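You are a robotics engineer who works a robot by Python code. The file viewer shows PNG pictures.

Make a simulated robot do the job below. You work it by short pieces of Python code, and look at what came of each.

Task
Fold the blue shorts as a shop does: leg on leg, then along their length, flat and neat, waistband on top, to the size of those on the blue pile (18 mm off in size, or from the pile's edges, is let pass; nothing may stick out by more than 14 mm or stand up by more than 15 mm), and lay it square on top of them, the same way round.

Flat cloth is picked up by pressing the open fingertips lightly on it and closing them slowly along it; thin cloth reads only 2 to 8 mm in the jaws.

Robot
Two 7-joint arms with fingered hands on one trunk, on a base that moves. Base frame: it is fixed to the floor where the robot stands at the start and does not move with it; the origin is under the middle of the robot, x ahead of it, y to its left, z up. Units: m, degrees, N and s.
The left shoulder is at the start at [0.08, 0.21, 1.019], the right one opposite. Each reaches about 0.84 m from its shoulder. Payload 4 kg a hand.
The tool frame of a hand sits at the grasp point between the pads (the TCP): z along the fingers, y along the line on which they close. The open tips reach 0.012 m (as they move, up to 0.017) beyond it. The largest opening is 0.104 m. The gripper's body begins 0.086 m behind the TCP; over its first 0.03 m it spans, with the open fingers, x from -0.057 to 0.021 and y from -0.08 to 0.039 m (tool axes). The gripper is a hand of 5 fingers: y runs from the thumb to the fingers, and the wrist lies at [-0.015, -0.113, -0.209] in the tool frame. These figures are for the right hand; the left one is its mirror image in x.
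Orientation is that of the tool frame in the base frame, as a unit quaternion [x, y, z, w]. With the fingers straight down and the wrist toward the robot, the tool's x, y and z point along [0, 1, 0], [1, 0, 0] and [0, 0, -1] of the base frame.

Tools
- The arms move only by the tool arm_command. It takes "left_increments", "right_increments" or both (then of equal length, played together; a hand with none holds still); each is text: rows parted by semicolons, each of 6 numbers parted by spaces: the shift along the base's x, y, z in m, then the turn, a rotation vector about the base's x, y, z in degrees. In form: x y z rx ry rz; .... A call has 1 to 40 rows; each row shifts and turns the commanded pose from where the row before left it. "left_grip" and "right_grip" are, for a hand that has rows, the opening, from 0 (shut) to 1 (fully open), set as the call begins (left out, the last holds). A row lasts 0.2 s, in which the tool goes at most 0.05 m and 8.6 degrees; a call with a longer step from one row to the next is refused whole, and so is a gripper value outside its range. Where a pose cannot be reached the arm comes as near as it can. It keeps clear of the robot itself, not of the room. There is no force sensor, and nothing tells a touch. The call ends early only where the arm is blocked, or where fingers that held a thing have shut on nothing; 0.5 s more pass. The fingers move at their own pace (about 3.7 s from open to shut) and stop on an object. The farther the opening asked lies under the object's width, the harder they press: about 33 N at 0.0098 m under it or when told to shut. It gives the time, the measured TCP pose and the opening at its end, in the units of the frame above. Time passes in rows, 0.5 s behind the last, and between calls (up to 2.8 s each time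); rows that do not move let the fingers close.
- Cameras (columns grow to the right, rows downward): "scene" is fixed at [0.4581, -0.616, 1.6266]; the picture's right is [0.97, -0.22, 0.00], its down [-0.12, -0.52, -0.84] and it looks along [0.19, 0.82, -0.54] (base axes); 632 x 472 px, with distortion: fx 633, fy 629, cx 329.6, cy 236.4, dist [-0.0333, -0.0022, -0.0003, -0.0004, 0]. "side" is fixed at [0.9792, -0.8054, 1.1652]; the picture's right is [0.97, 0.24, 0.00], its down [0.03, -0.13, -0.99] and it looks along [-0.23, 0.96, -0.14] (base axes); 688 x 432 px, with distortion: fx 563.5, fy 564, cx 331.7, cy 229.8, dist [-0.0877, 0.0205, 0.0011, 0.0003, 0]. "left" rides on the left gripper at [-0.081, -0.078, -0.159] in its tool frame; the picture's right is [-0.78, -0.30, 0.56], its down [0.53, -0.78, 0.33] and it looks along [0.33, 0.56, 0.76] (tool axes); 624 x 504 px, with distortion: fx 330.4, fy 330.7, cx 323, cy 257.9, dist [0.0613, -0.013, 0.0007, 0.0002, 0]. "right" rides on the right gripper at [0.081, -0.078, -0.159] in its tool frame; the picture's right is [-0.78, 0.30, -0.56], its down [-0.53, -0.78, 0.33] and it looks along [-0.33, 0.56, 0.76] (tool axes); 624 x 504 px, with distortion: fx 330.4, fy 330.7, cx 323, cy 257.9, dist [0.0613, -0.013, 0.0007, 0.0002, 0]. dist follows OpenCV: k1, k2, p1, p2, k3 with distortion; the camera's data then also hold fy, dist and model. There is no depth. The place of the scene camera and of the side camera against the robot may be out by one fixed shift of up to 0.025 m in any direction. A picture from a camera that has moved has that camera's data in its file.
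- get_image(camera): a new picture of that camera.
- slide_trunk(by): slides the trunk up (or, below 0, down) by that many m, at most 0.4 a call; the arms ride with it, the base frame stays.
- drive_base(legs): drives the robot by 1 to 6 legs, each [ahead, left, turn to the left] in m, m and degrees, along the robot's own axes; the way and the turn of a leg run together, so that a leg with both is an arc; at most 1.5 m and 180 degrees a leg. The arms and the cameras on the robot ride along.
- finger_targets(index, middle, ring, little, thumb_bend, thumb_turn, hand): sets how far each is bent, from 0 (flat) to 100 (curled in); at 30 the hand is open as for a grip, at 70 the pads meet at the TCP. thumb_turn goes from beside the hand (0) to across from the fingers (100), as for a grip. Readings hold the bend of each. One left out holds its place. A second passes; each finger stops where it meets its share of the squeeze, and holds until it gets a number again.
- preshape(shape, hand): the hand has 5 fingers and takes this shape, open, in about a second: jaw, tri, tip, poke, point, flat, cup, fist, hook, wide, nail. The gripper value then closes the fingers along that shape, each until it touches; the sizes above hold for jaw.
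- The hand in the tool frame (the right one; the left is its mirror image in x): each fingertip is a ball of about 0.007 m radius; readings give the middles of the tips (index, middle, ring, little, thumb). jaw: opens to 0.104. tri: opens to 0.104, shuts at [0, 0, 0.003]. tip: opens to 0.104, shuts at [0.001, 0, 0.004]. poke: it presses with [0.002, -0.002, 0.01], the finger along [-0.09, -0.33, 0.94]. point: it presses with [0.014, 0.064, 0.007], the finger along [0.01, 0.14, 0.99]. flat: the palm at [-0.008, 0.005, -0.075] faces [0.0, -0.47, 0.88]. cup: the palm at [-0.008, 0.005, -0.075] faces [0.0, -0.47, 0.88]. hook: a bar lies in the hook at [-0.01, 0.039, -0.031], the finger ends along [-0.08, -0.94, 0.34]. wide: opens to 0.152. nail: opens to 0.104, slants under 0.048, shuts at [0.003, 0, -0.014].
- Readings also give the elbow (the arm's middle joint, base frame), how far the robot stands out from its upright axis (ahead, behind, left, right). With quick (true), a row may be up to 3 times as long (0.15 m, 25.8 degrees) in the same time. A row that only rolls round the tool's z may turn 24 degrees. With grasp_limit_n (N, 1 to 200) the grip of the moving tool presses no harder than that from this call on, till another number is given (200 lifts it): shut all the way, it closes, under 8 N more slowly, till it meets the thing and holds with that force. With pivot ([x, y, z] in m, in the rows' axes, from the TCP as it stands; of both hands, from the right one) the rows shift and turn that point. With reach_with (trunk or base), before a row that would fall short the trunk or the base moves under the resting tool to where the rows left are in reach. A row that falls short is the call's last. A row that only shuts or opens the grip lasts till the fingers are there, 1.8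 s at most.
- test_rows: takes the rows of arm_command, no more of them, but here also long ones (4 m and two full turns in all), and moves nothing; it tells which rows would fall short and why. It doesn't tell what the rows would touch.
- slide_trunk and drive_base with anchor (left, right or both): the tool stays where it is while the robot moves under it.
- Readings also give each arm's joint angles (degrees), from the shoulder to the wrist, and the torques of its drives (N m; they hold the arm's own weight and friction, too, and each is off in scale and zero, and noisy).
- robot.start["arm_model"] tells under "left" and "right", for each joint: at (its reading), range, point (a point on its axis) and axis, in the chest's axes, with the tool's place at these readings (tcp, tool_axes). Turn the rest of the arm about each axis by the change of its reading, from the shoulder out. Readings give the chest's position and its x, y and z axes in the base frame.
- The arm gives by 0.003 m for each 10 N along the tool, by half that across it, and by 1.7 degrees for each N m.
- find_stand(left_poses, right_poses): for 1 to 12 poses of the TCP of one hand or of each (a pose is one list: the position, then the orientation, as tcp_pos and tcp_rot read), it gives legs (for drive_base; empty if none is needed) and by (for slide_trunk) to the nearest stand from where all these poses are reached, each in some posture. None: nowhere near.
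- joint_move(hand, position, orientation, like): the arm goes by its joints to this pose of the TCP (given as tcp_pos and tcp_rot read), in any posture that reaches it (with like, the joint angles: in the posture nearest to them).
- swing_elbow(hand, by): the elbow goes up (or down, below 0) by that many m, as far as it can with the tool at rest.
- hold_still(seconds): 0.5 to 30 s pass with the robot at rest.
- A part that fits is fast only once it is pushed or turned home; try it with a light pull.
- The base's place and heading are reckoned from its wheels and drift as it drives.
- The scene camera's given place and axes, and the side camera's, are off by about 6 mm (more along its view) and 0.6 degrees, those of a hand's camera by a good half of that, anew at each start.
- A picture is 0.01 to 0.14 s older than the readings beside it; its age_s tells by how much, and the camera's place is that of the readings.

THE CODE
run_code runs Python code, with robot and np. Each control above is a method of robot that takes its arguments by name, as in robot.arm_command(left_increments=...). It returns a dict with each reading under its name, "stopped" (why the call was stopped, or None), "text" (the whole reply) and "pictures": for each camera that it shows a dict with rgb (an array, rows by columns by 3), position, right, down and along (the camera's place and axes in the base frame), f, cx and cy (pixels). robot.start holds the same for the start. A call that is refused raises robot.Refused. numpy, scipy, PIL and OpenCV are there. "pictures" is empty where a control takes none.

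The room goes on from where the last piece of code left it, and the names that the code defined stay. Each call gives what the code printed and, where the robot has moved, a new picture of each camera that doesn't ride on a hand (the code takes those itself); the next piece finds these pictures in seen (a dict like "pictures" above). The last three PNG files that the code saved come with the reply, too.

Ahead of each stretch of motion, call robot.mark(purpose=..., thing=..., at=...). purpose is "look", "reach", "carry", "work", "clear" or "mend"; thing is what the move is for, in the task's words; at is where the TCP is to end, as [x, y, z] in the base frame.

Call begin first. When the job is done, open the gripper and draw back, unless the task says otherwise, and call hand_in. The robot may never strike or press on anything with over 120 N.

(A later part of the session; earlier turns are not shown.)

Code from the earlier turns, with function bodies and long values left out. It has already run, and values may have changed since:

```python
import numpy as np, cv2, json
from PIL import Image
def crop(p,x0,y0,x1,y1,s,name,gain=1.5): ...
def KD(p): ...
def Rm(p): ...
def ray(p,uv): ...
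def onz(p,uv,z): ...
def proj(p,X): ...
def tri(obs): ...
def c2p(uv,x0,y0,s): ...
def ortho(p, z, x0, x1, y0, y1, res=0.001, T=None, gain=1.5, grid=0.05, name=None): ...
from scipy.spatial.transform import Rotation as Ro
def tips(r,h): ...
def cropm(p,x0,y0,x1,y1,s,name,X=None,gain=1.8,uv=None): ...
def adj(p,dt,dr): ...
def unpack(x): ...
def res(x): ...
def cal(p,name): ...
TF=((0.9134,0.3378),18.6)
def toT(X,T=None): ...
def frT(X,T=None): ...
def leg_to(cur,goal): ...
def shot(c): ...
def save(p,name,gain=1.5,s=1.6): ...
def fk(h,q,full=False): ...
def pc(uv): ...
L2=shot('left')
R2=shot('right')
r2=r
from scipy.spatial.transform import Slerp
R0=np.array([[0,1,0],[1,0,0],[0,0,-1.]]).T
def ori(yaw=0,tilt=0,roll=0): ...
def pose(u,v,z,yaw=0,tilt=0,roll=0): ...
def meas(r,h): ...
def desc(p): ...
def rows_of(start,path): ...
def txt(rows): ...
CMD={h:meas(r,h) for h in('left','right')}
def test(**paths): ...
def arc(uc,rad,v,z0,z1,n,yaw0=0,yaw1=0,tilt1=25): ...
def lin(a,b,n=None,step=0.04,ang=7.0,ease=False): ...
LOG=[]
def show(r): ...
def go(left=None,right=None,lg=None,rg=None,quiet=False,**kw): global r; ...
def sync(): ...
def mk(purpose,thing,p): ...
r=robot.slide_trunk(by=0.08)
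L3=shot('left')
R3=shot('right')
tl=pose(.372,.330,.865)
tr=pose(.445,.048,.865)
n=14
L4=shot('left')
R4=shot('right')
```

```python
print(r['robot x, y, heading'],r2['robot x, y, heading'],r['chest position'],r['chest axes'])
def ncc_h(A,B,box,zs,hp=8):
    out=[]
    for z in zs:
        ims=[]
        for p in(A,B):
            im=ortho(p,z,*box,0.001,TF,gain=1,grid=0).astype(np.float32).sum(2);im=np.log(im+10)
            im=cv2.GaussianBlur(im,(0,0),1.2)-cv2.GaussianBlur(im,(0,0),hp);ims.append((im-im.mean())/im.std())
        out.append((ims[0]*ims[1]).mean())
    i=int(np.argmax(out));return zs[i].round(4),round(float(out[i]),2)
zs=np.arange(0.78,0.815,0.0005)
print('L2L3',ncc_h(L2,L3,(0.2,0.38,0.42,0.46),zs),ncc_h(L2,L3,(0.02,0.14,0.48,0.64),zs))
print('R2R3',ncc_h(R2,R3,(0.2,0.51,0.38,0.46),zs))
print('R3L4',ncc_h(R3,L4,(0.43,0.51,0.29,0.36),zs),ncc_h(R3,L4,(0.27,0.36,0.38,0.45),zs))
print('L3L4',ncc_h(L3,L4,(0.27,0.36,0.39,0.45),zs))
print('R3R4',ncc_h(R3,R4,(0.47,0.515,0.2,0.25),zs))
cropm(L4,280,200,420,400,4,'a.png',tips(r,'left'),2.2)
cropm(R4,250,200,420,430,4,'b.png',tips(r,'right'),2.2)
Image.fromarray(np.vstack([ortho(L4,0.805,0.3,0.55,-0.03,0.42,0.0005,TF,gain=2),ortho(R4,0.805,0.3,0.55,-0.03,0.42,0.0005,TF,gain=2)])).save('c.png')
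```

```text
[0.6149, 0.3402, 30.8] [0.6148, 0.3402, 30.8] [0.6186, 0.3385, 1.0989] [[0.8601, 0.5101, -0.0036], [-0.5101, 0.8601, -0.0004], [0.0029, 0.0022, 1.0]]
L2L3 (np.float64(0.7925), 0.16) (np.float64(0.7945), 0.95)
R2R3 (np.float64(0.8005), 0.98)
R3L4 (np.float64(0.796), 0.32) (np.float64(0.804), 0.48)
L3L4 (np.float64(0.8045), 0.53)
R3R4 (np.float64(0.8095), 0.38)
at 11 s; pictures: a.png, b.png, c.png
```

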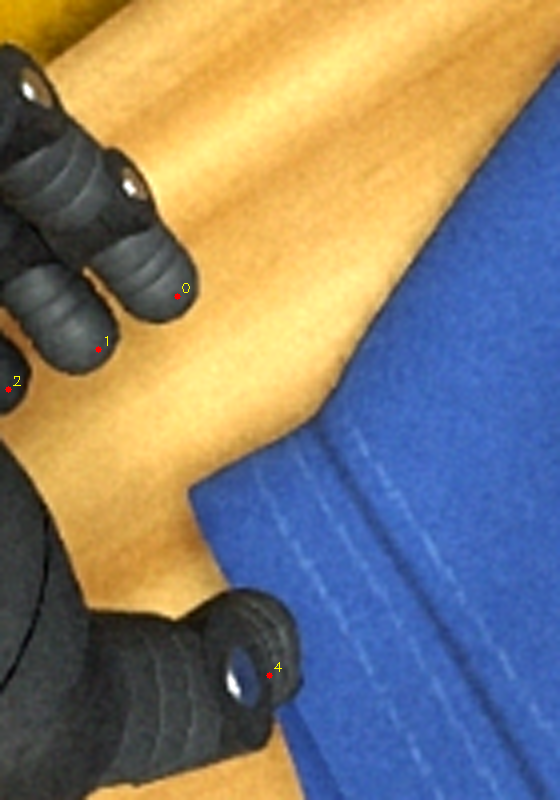

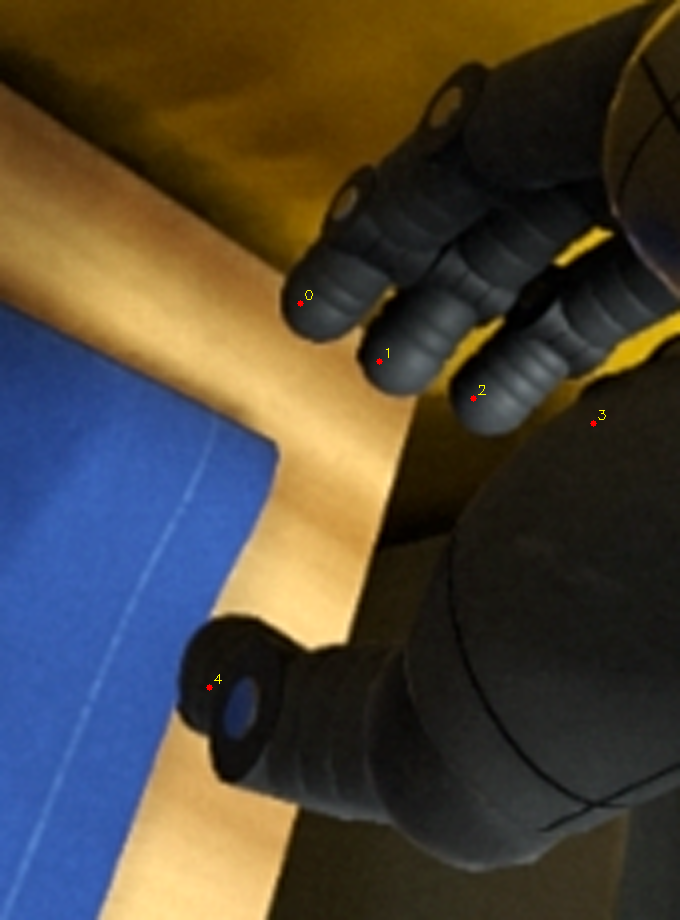

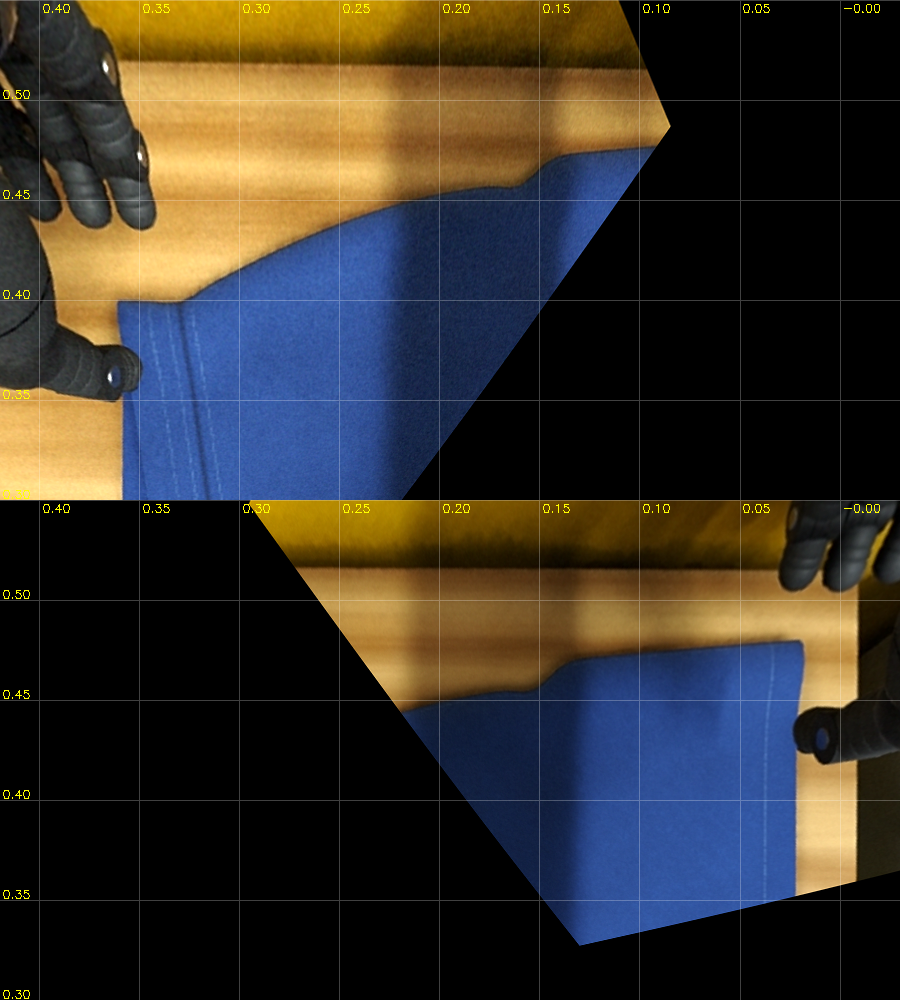

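```python
OFF={h:np.zeros(3) for h in CMD}
def upd_off():
    for h in CMD: OFF[h]=meas(r,h)[0]-CMD[h][0]
def fix(h,p): return (p[0]-OFF[h],p[1])
upd_off()
tl=fix('left',pose(.3825,.335,.817));tr=fix('right',pose(.4625,.045,.817))
go(left=lin(CMD['left'],tl,5,ease=True),right=lin(CMD['right'],tr,5,ease=True),lg=.32,rg=.32)
print(r['left_fingertips'],r['right_fingertips'])
L5=shot('left');R5=shot('right');r5=r
def both(name='a.png',s=4,gain=2.2):
    A=shot('left');B=shot('right')
    Image.fromarray(np.hstack([cropm(A,270,230,430,430,s,None,None,gain),cropm(B,220,230,380,430,s,None,None,gain)])).save(name);return A,B
both()
```

```text
t 13.1 stopped None
left [ 0.3826  0.3362  0.8168 -0.0482  0.1599 -0.0261] err [-0.3 -1.7  1.7] w 0.0337 bend [58.0, 57.0, 57.0, 57.0, 57.0, 100.0] elbow [-0.01   0.467  0.995]
    q [16.5, 71.2, -68.7, 52.7, 48.6, -59.6, 22.7] tq [0.75, 15.88, 3.98, 2.77, -0.25, 0.91, -0.03]
right [ 0.4626  0.045   0.8171  0.1116 -0.      0.    ] err [-1.1 -2.   0.9] w 0.033 bend [57.0, 57.0, 57.0, 57.0, 57.0, 100.0] elbow [0.053 0.081 0.983]
    q [-23.9, 69.2, 61.8, 50.4, -50.9, -59.6, -8.3] tq [-0.24, 19.95, -3.61, 4.77, 0.14, 0.59, -0.07]
[[-0.0055, 0.0225, 0.0042], [0.0107, 0.0242, 0.0041], [0.027, 0.0241, 0.0], [0.0427, 0.0259, -0.012], [0.0003, -0.0242, 0.0034]] [[0.0064, 0.0227, 0.0033], [-0.0108, 0.024, 0.0039], [-0.0269, 0.024, 0.0006], [-0.0426, 0.0265, -0.0124], [-0.0003, -0.0248, 0.0031]]
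at 13 s; pictures: scene, side, a.png
```

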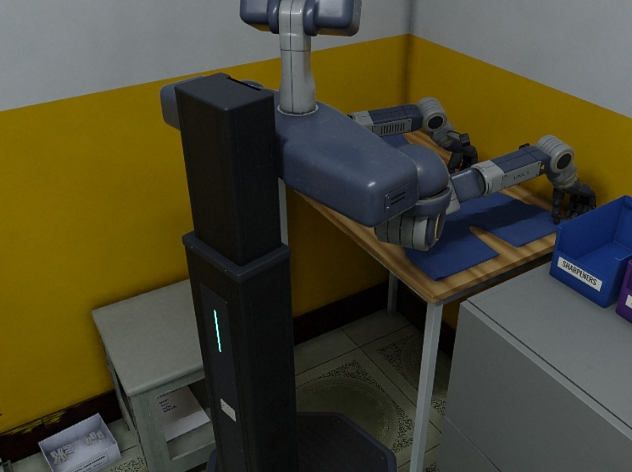

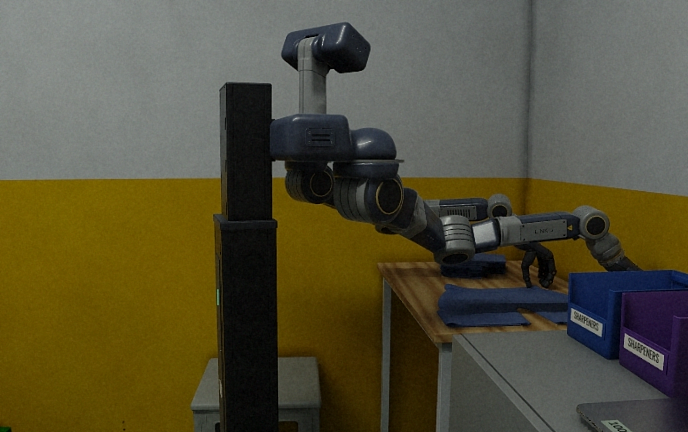

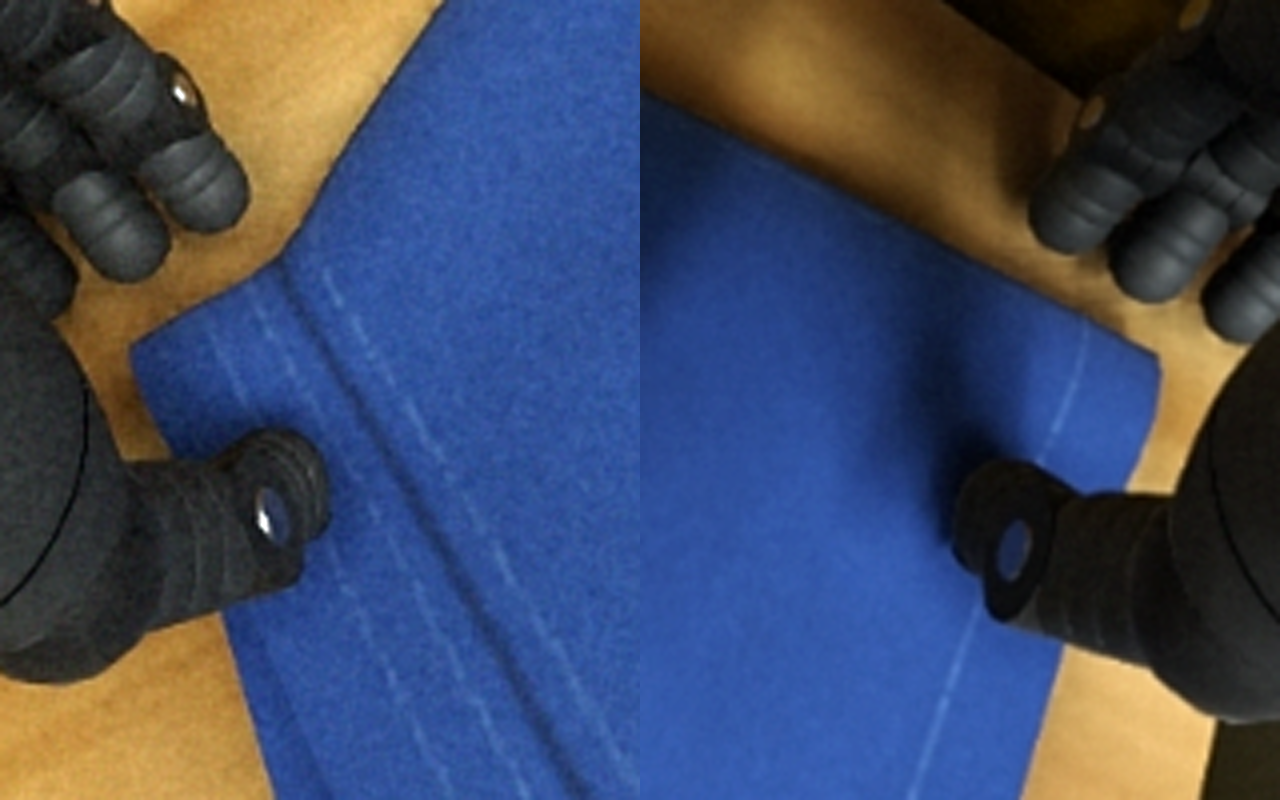

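```python
def sh(h,du=0,dv=0,dz=0,base=None):
    b=base or CMD[h];c,s=np.cos(np.radians(TF[1])),np.sin(np.radians(TF[1]))
    return (b[0]+np.array([c*du-s*dv,s*du+c*dv,dz]),b[1])
go(left=lin(CMD['left'],sh('left',dz=-.007),2),right=lin(CMD['right'],sh('right',dz=-.007),2))
print(r['left_fingertips'],r['right_fingertips'])
_=both()
```

```text
t 14.0 stopped None
left [ 0.3823  0.336   0.8134 -0.048   0.2268 -0.1191] err [-0.6 -1.9  5.3] w 0.0348 bend [58.0, 57.0, 57.0, 57.0, 56.0, 100.0] elbow [-0.01   0.466  0.993]
    q [16.3, 70.8, -68.7, 52.3, 48.4, -59.0, 22.5] tq [0.33, 13.15, 2.73, 1.6, -0.25, 0.26, -0.11]
right [0.4623 0.045  0.8126 0.1115 0.0931 0.0667] err [-1.5 -2.   3.4] w 0.033 bend [57.0, 57.0, 57.0, 57.0, 57.0, 100.0] elbow [0.053 0.08  0.981]
    q [-23.7, 68.7, 61.8, 49.9, -50.7, -58.9, -8.0] tq [0.12, 18.56, -3.55, 3.61, -0.02, 0.35, -0.02]
[[-0.0055, 0.0225, 0.0042], [0.0107, 0.0242, 0.0041], [0.027, 0.0241, 0.0], [0.0427, 0.0259, -0.012], [0.0003, -0.0242, 0.0034]] [[0.0064, 0.0227, 0.0033], [-0.0108, 0.024, 0.0039], [-0.0269, 0.024, 0.0006], [-0.0426, 0.0265, -0.0124], [-0.0003, -0.0245, 0.0032]]
at 14 s; pictures: scene, side, a.png
```

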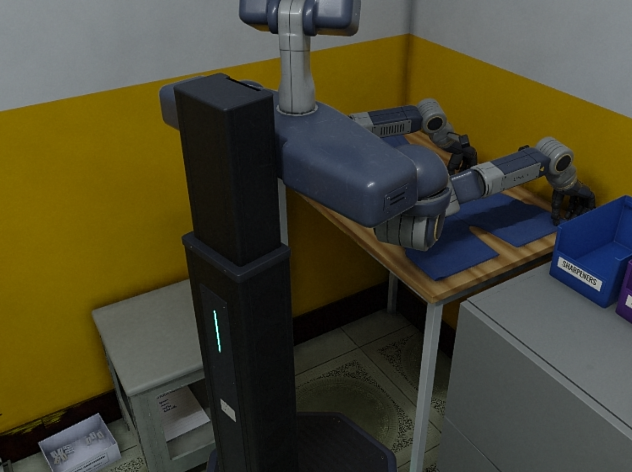

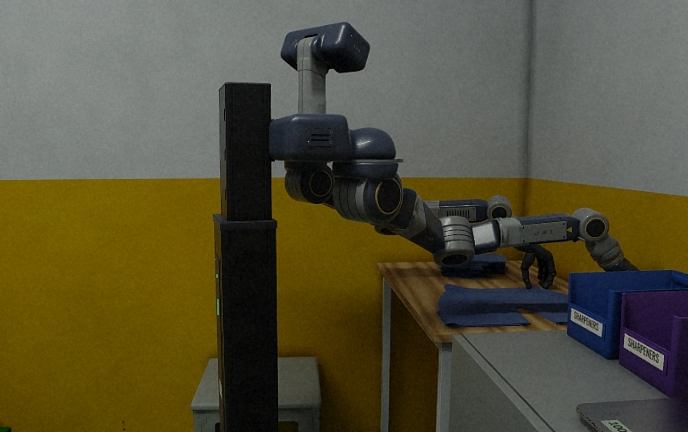

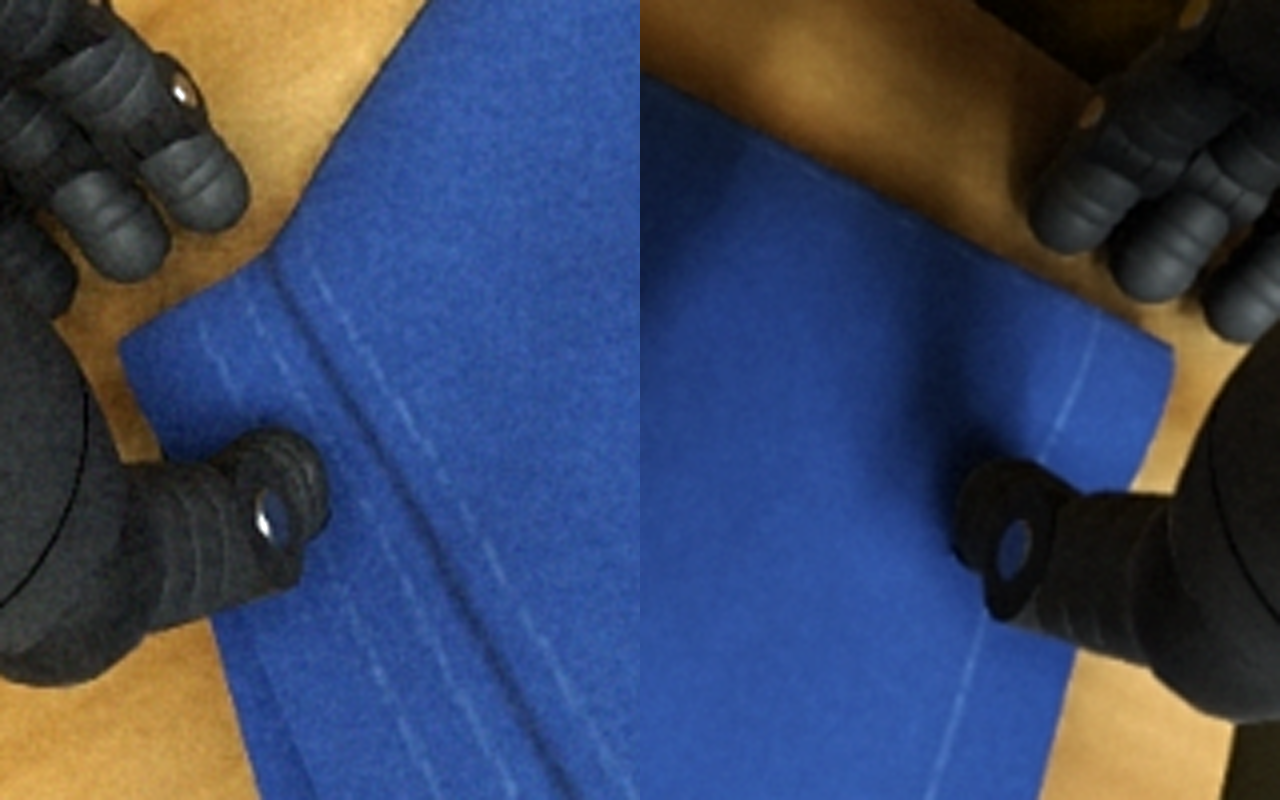

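```python
def turn(p,dyaw=0,dtilt=0):
    d=desc(p);return (p[0],ori(d[3]+dyaw,d[4]+dtilt,d[5]))
pl=[];pr=[]
for h,pp in(('left',pl),('right',pr)):
    for i in range(1,11):
        s=min(i/8,1);t=min(i/2,1)
        pp.append(turn(sh(h,du=-.014*s,dz=-.0008*t+(.001 if h=='left' else 0)*t),0,-2.5*t))
go(left=pl,right=pr,lg=0,rg=0)
print(r['left_fingertips'],r['right_fingertips'])
_=both()
```

```text
t 16.5 stopped None
left [ 0.3685  0.3356  0.8138 -0.1119 -2.1065  0.1786] err [-0.5 -2.3  5.5] w 0.0 bend [70.0, 71.0, 72.0, 72.0, 70.0, 100.0] elbow [-0.014  0.469  0.993]
    q [17.2, 70.7, -68.6, 54.6, 48.8, -62.5, 22.8] tq [0.66, 12.49, 2.44, 1.79, -0.19, 0.13, -0.05]
right [ 0.4481  0.0451  0.8117  0.045  -2.5449  0.0071] err [-1.7 -1.9  3.3] w 0.0 bend [70.0, 71.0, 72.0, 72.0, 66.0, 100.0] elbow [0.05  0.084 0.981]
    q [-24.7, 68.6, 61.9, 51.7, -50.9, -62.6, -8.3] tq [0.14, 16.99, -2.88, 3.99, -0.07, 0.23, -0.13]
[[-0.0059, 0.0046, 0.0034], [0.0122, 0.0024, 0.0045], [0.027, 0.0002, 0.0011], [0.0423, 0.0012, -0.0112], [0.0005, -0.0093, 0.0025]] [[0.0059, 0.0023, 0.0036], [-0.0107, 0.0008, 0.0036], [-0.0277, 0.0002, 0.0001], [-0.0428, 0.0012, -0.0116], [0.0009, -0.0114, 0.0026]]
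at 16 s; pictures: scene, side, a.png
```

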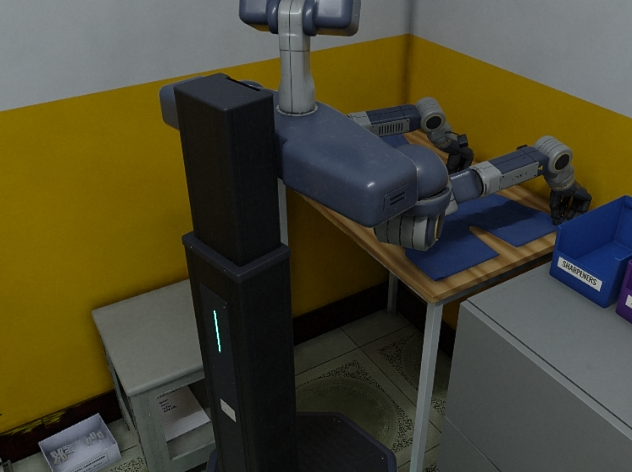

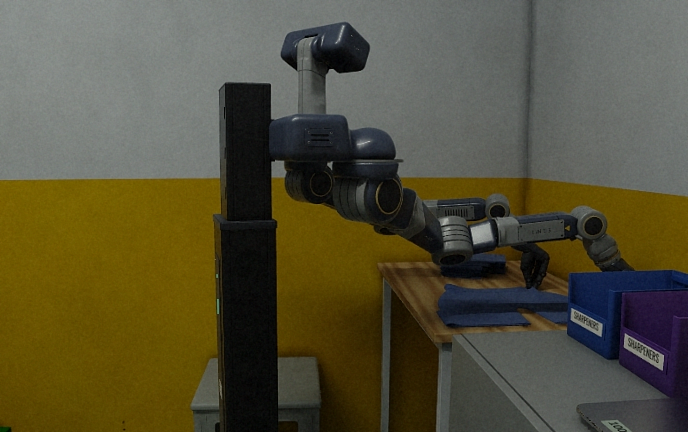

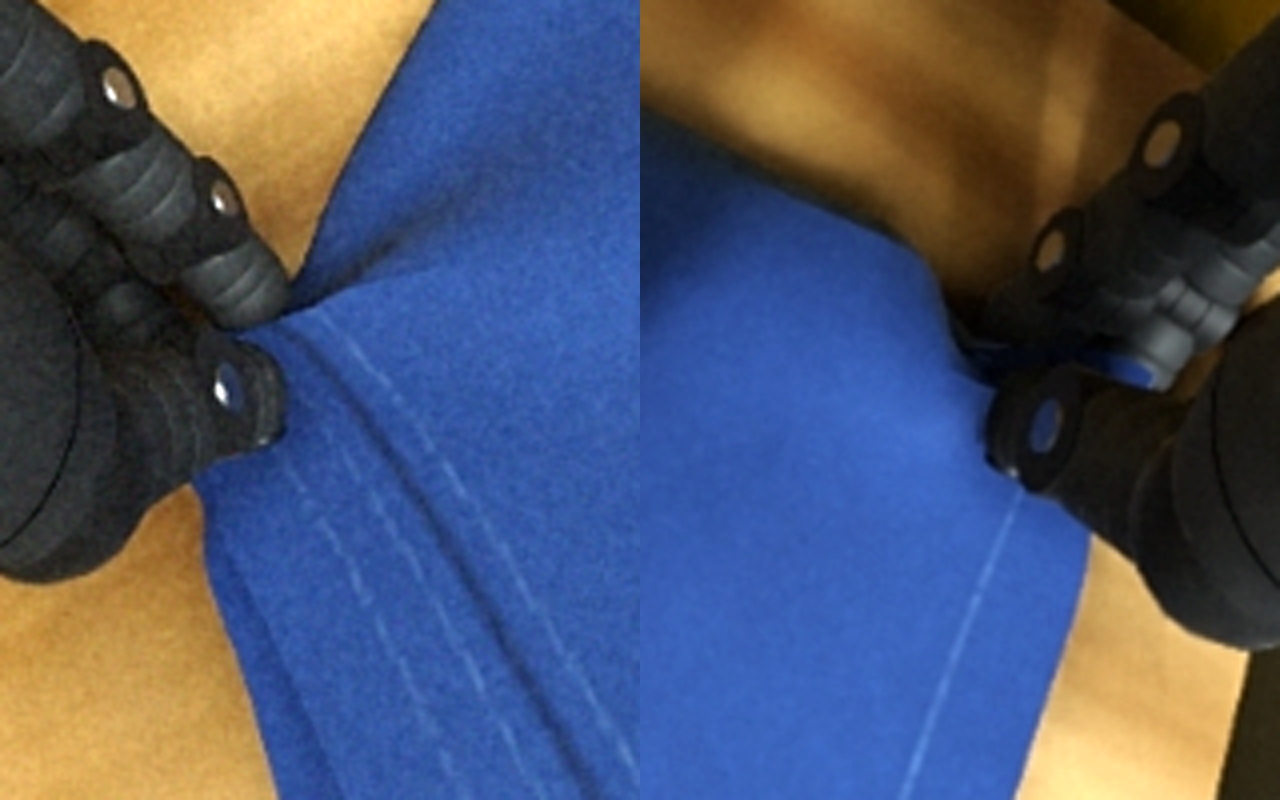

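```python
UC=0.263
def flip(h,R,v,phi,tilt):
    f=np.radians(phi);rr=R*(1-0.08*abs(np.sin(2*f)))
    return fix(h,pose(UC+rr*np.cos(f),v,0.8135+rr*np.sin(f)*0.97+0.012*phi/180,0,tilt))
ph=[4,10,18,27,36,45,54,63,72,80,86,90]
pl=[flip('left',.104,.3356,p,-2+p/180*22) for p in ph];pr=[flip('right',.184,.045,p,-2+p/180*22) for p in ph]
mk('work','blue shorts: leg on leg',pose(.085,.045,.83))
go(left=pl,right=pr)
A,B=shot('left'),shot('right');save(A,'a.png');save(B,'b.png')
```

```text
t 20.0 stopped None
left [ 0.2622  0.3369  0.9209  0.1034  8.9488 -0.0762] err [-1.2 -1.7  2.4] w 0.0 bend [69.0, 71.0, 72.0, 72.0, 72.0, 100.0] elbow [-0.084  0.542  0.992]
    q [38.1, 70.5, -69.0, 97.6, 43.3, -75.8, 38.1] tq [1.28, 11.69, 4.75, 1.29, -0.95, 0.53, -0.07]
right [ 0.2627  0.0444  0.9991 -0.1735  8.7454  0.2251] err [-1.6 -2.6  1.9] w 0.0 bend [70.0, 72.0, 72.0, 72.0, 67.0, 100.0] elbow [-0.065  0.17   0.996]
    q [-54.8, 72.1, 53.1, 109.1, -58.9, -89.1, -24.7] tq [0.97, 13.96, -4.34, 2.49, 0.16, 0.75, -0.18]
at 20 s; pictures: scene, side, a.png, b.png
```

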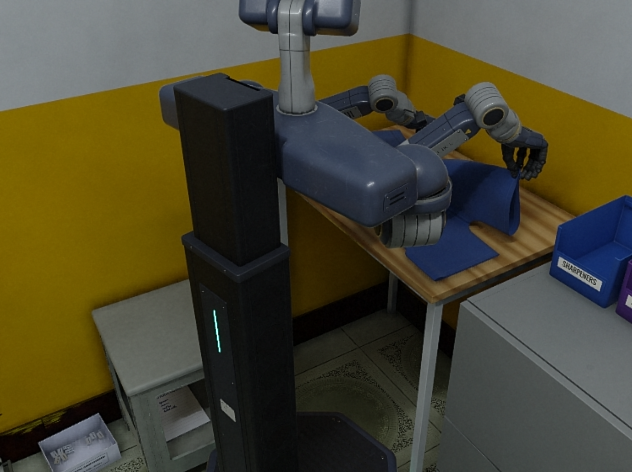

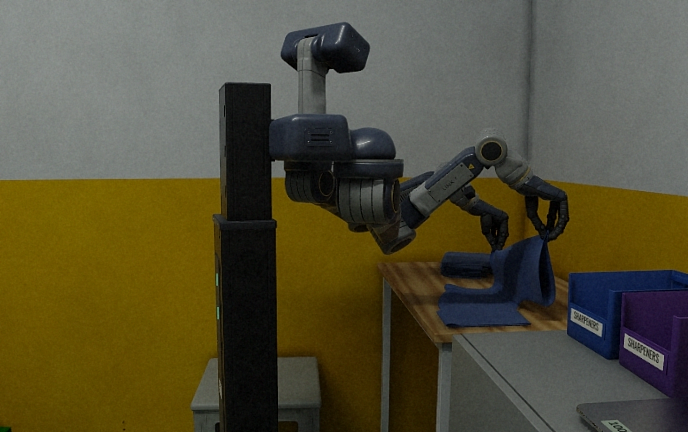

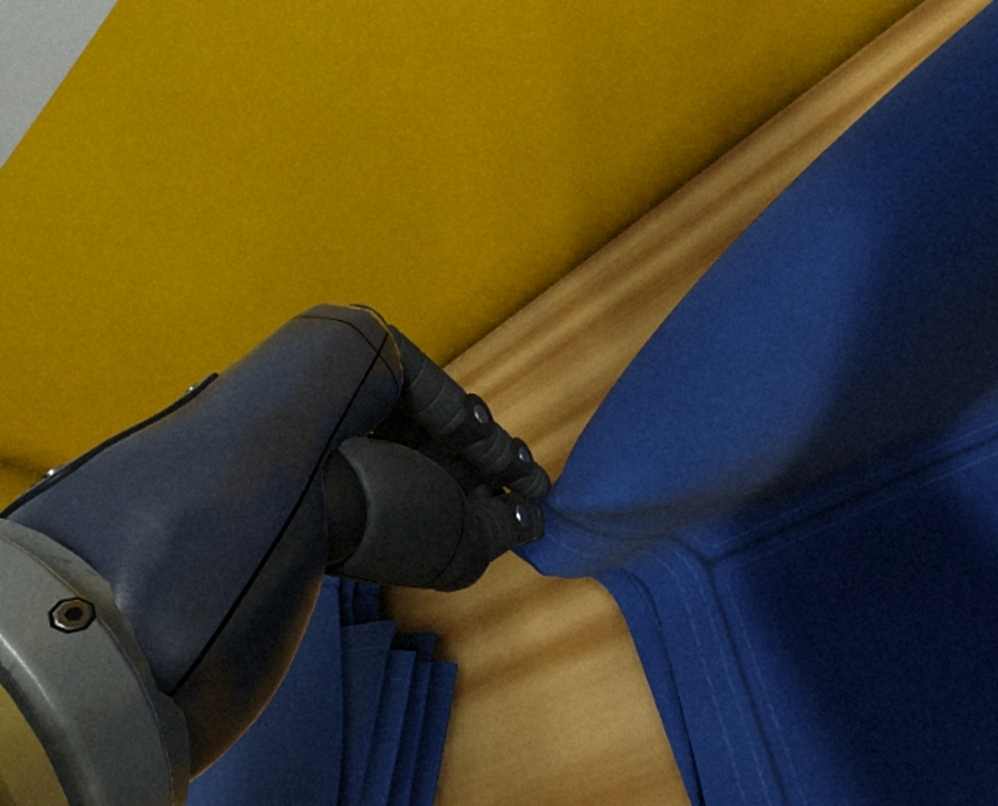

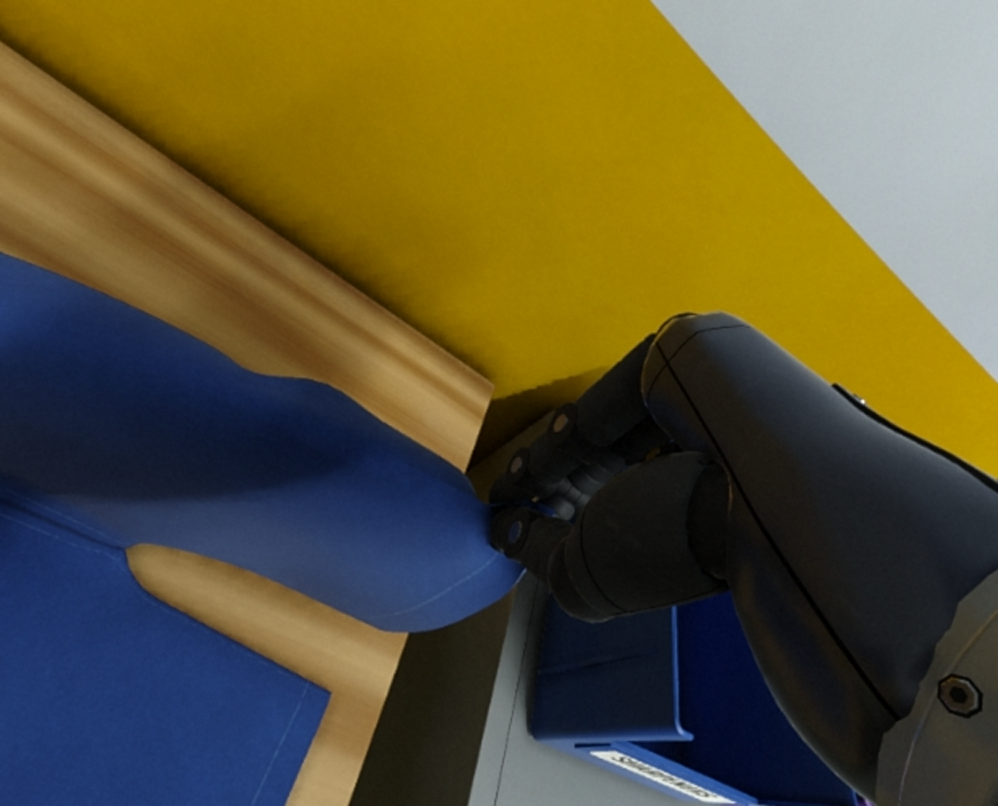

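```python
print(toT(onz(B,[pc((330,692)),pc((126,549))],0.803)),toT(onz(A,[pc((712,562))],0.805)))
print(toT(onz(R3,[[0,0]],0.803)))
ph=[95,102,110,118,126,134,141,147,152,156]
pl=[flip('left',.104,.3356,p,-2+p/180*22) for p in ph];pr=[flip('right',.184,.045,p+(p-90)/66*6,-2+p/180*22) for p in ph]
t=test(left=pl,right=pr)
if 'every row' in t['text']:
    go(left=pl,right=pr)
    A,B=shot('left'),shot('right');save(A,'a.png');save(B,'b.png')
    cropm(seen['side'],400,220,600,345,5,'c.png')
```

```text
[[0.23   0.0233 0.803 ]
 [0.2572 0.1539 0.803 ]] [[0.2613 0.3079 0.805 ]]
[[0.2558 0.6493 0.803 ]]
every row is in reach
left fingertips at the last pose, as now bent (base frame): [[0.977, 0.707, 0.859], [0.97, 0.723, 0.858], [0.962, 0.737, 0.861], [0.954, 0.752, 0.874], [0.964, 0.711, 0.857]]
right fingertips at the last pose, as now bent (base frame): [[0.992, 0.418, 0.875], [0.995, 0.401, 0.874], [0.999, 0.384, 0.878], [1.001, 0.369, 0.889], [0.982, 0.409, 0.873]]
t 23.1 stopped None
left [ 0.1725  0.3364  0.8631  0.1278 17.284  -0.2127] err [-1.6 -2.1  2.5] w 0.0 bend [69.0, 71.0, 72.0, 72.0, 72.0, 100.0] elbow [-0.195  0.548  0.916]
    q [60.2, 52.6, -87.0, 120.9, 22.3, -68.5, 42.1] tq [0.68, 8.4, 4.52, 2.59, -1.02, 0.61, -0.07]
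right [ 0.096   0.0443  0.8786 -0.1922 17.0132  0.212 ] err [-1.5 -2.8  2.5] w 0.0 bend [70.0, 72.0, 72.0, 72.0, 68.0, 100.0] elbow [-0.169 -0.116  0.799]
    q [-107.9, -1.0, 64.5, 141.7, -41.9, -100.2, 32.3] tq [0.57, 0.02, -0.25, 5.15, -0.55, 0.39, -0.15]
at 23 s; pictures: scene, side, a.png, b.png, c.png
```

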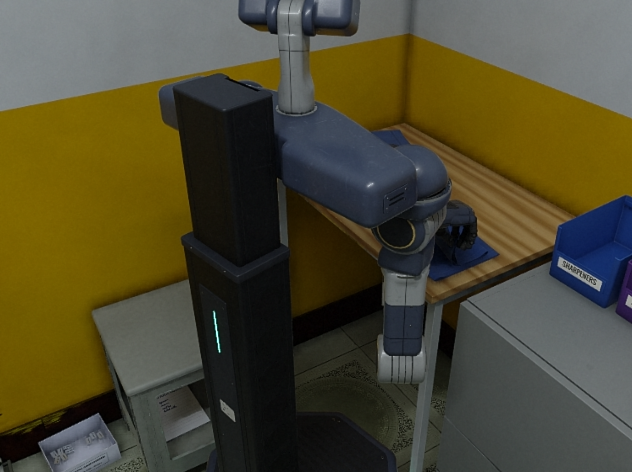

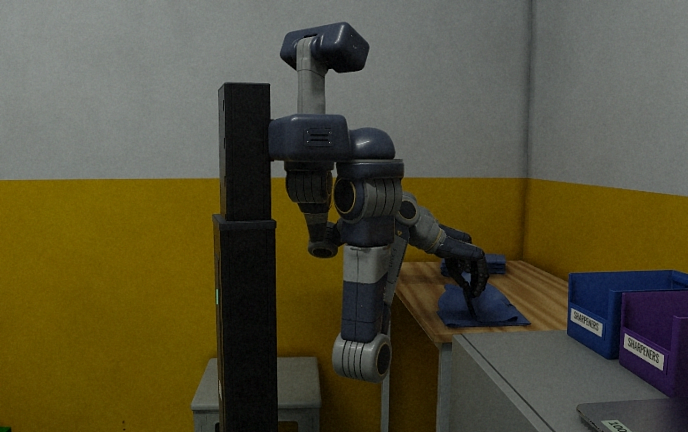

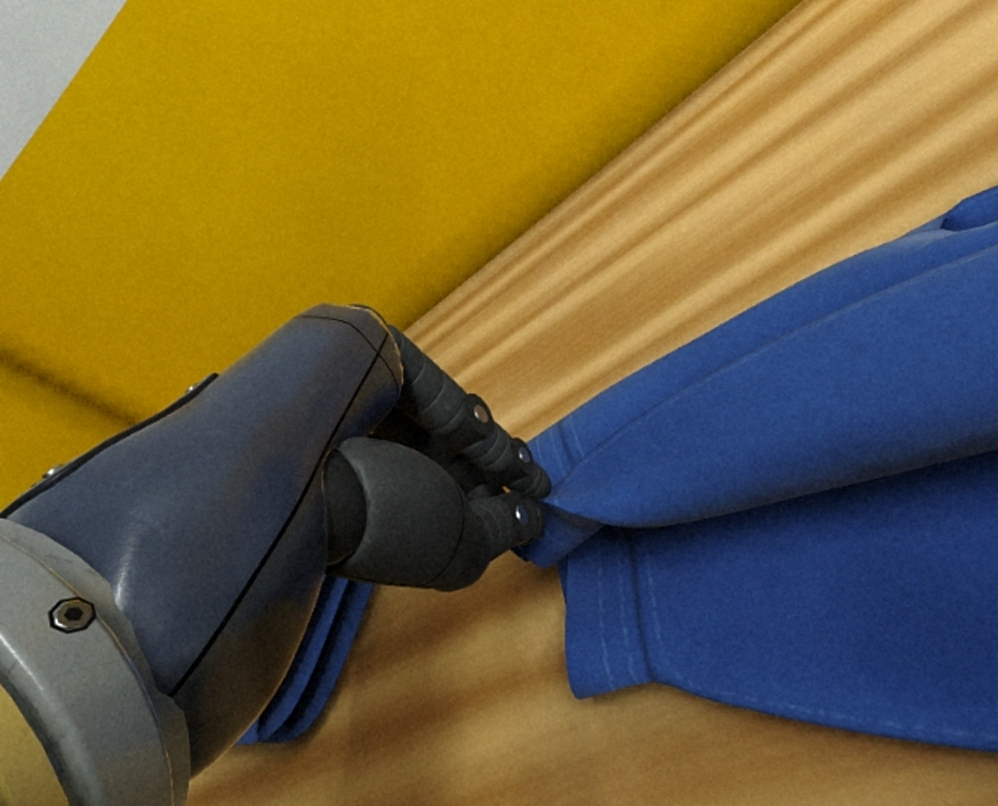

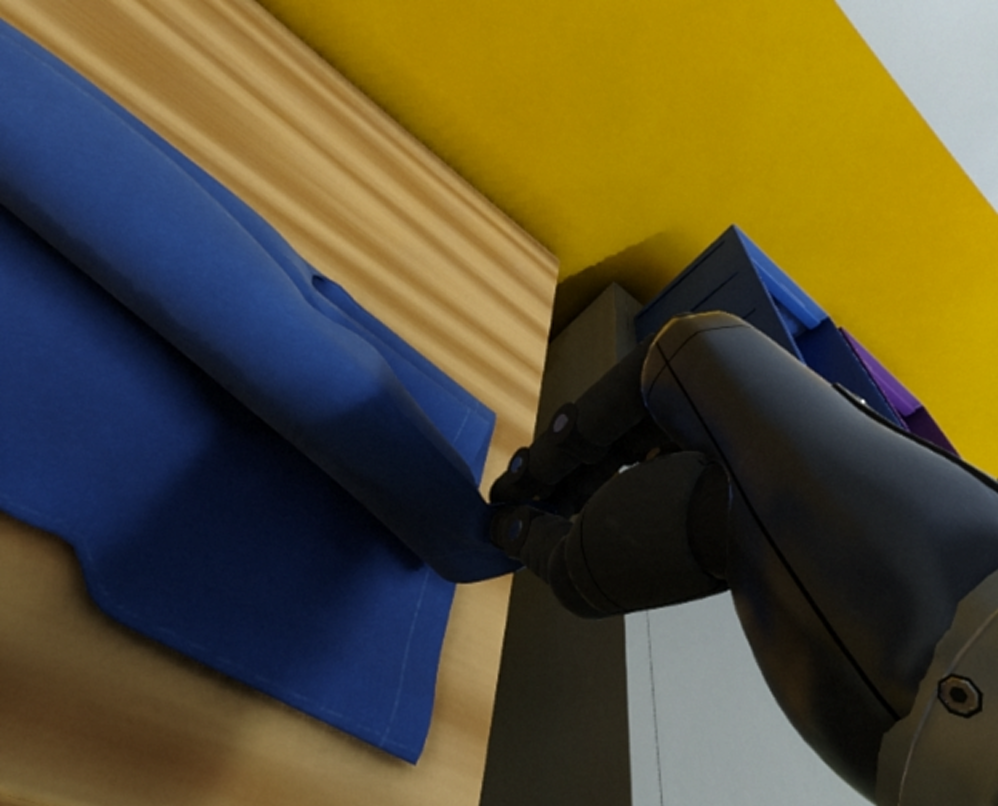

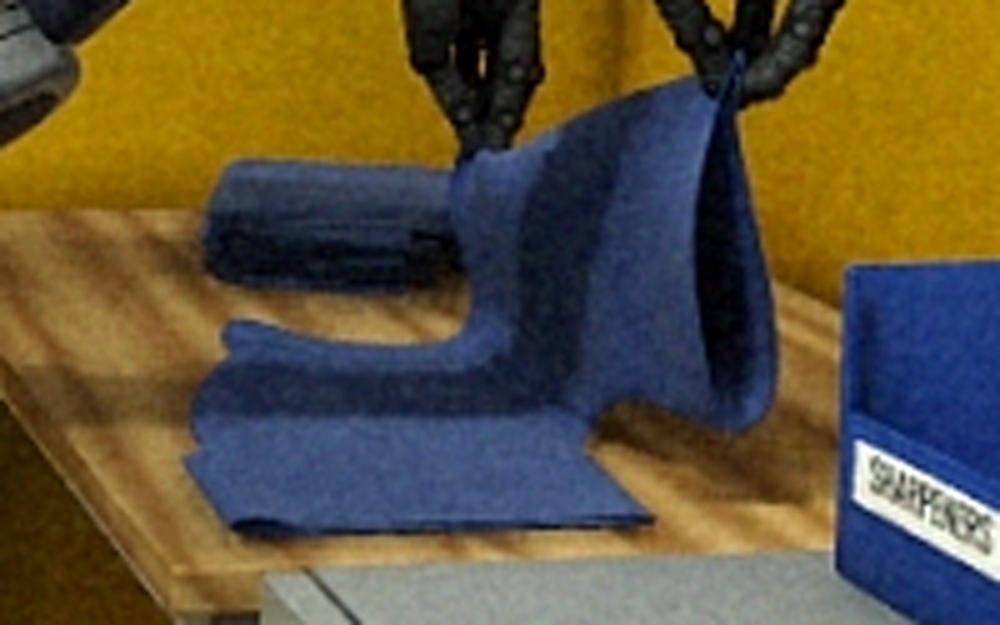

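```python
cropm(seen['side'],420,250,560,340,7,'a.png',None,2.2)
print('near hem corner',toT(onz(B,[pc((416,764))],0.806)),'inner',toT(onz(B,[pc((495,414))],0.804)),'near waist',toT(onz(A,[pc((579,698)),pc((655,683))],0.81)))
cropm(B,150,140,380,400,4,'b.png',None,2.6)
cropm(A,290,220,520,460,4,'c.png',None,2.2)
```

```text
near hem corner [[0.0356 0.0234 0.806 ]] inner [[0.2311 0.0232 0.804 ]] near waist [[0.1291 0.3595 0.81  ]
 [0.1237 0.3293 0.81  ]]
at 23 s; pictures: a.png, b.png, c.png
```

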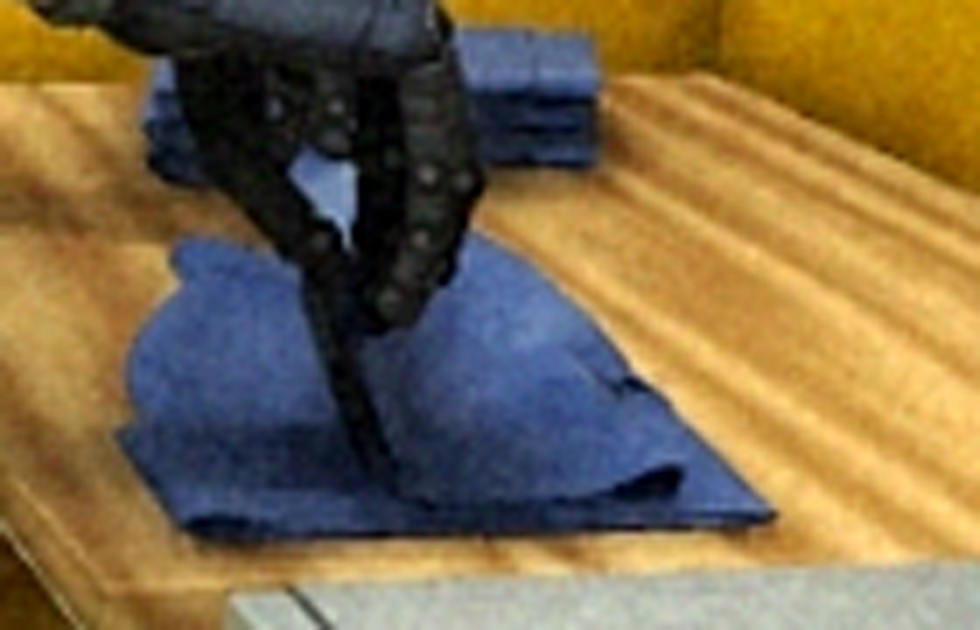

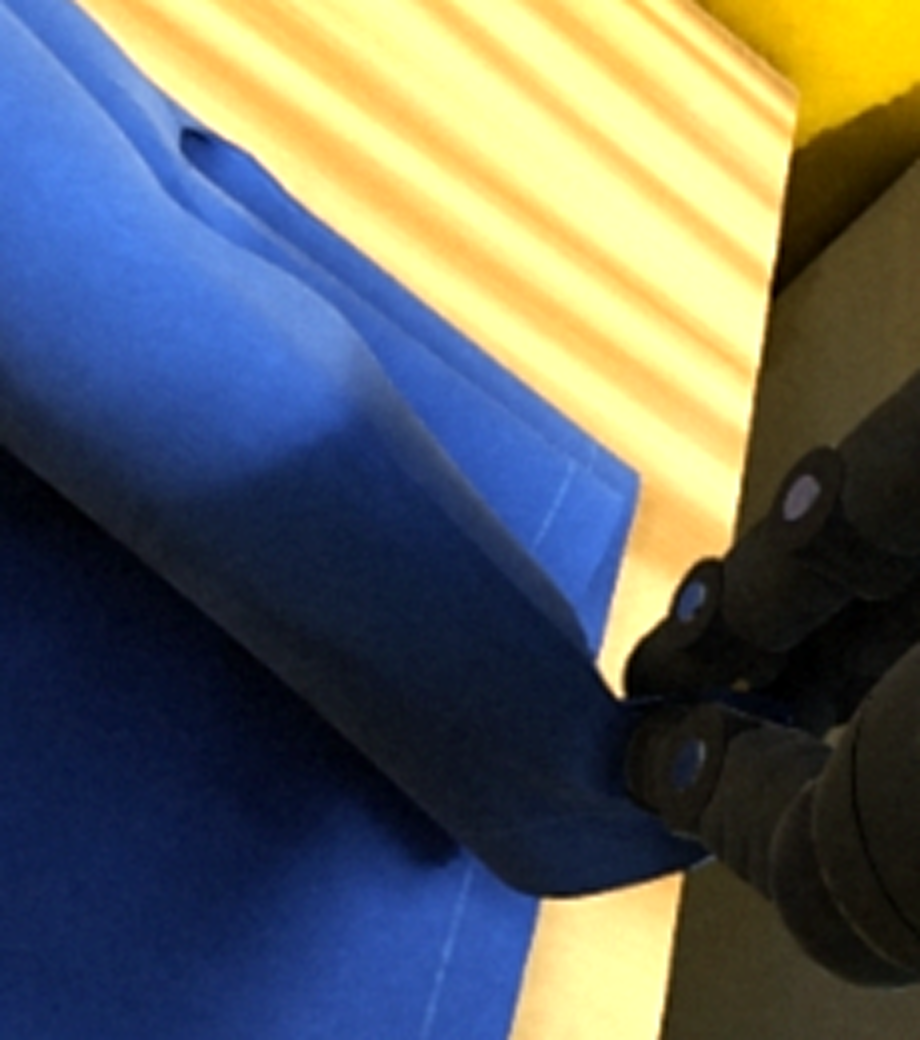

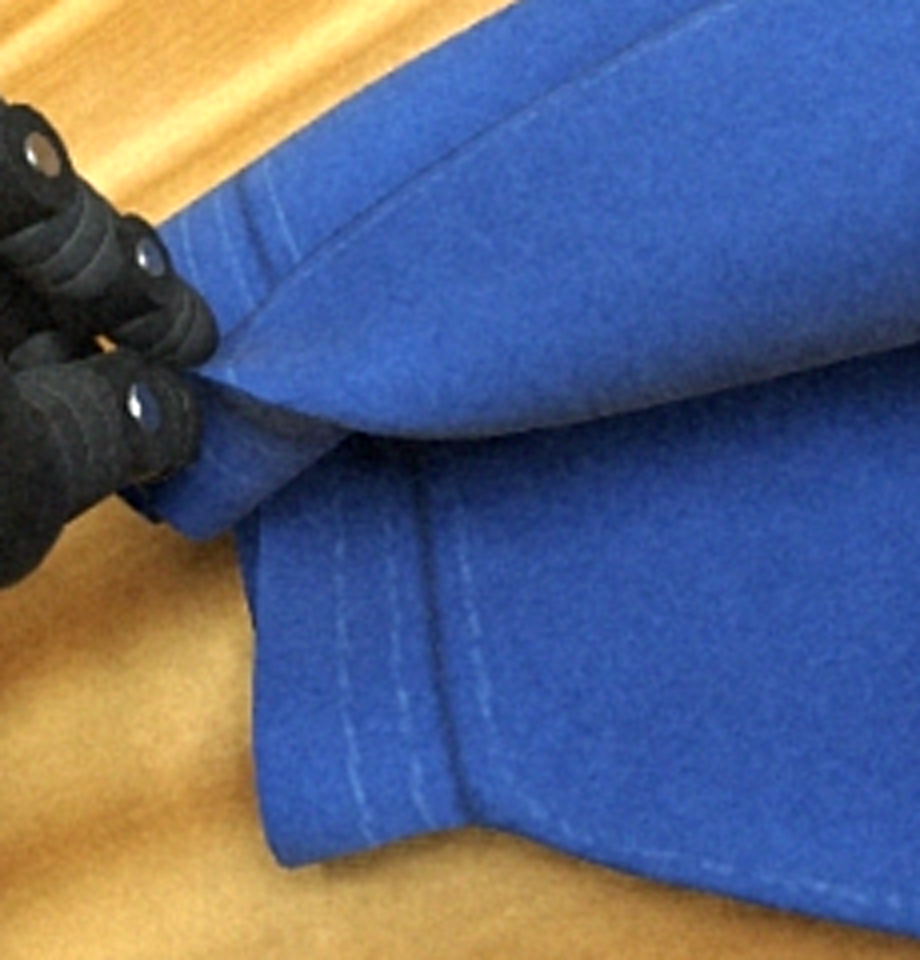

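```python
Sd=cal(seen['side'],'side');Sc=cal(seen['scene'],'scene')
cropm(seen['scene'],425,200,525,290,9,'a.png',None,2.4)
cropm(B,255,225,335,325,9,'b.png',None,3.0)
lo=onz(B,[c2p((638,475),150,140,4)],0.804)[0];lo2=onz(B,[pc((416,764))],0.806)[0]
print(proj(Sd,[lo,lo2]),c2p((777,515),420,250,7),c2p((188,532),420,250,7))
d=proj(Sd,lo)[0]-c2p((777,515),420,250,7)
for uv in((612,512),(600,490),(625,520)):
    X_,e=tri([(B,c2p(uv,150,140,4)),(Sd,np.array(c2p((684,472),420,250,7))+d)]);print(toT(X_),e)
```

```text
[[535.5687 326.4091]
 [448.5153 327.7342]] [530.5714285714286, 323.1428571428571] [446.42857142857144, 325.57142857142856]
[0.203  0.0325 0.8146] [0.001463159332982134, 0.001463159332982426]
[0.206  0.0373 0.8141] [0.0001733314048685241, 0.00017333140486841889]
[0.2017 0.0293 0.8158] [0.001337452134995476, 0.0013374521349958008]
at 23 s; pictures: a.png, b.png
```

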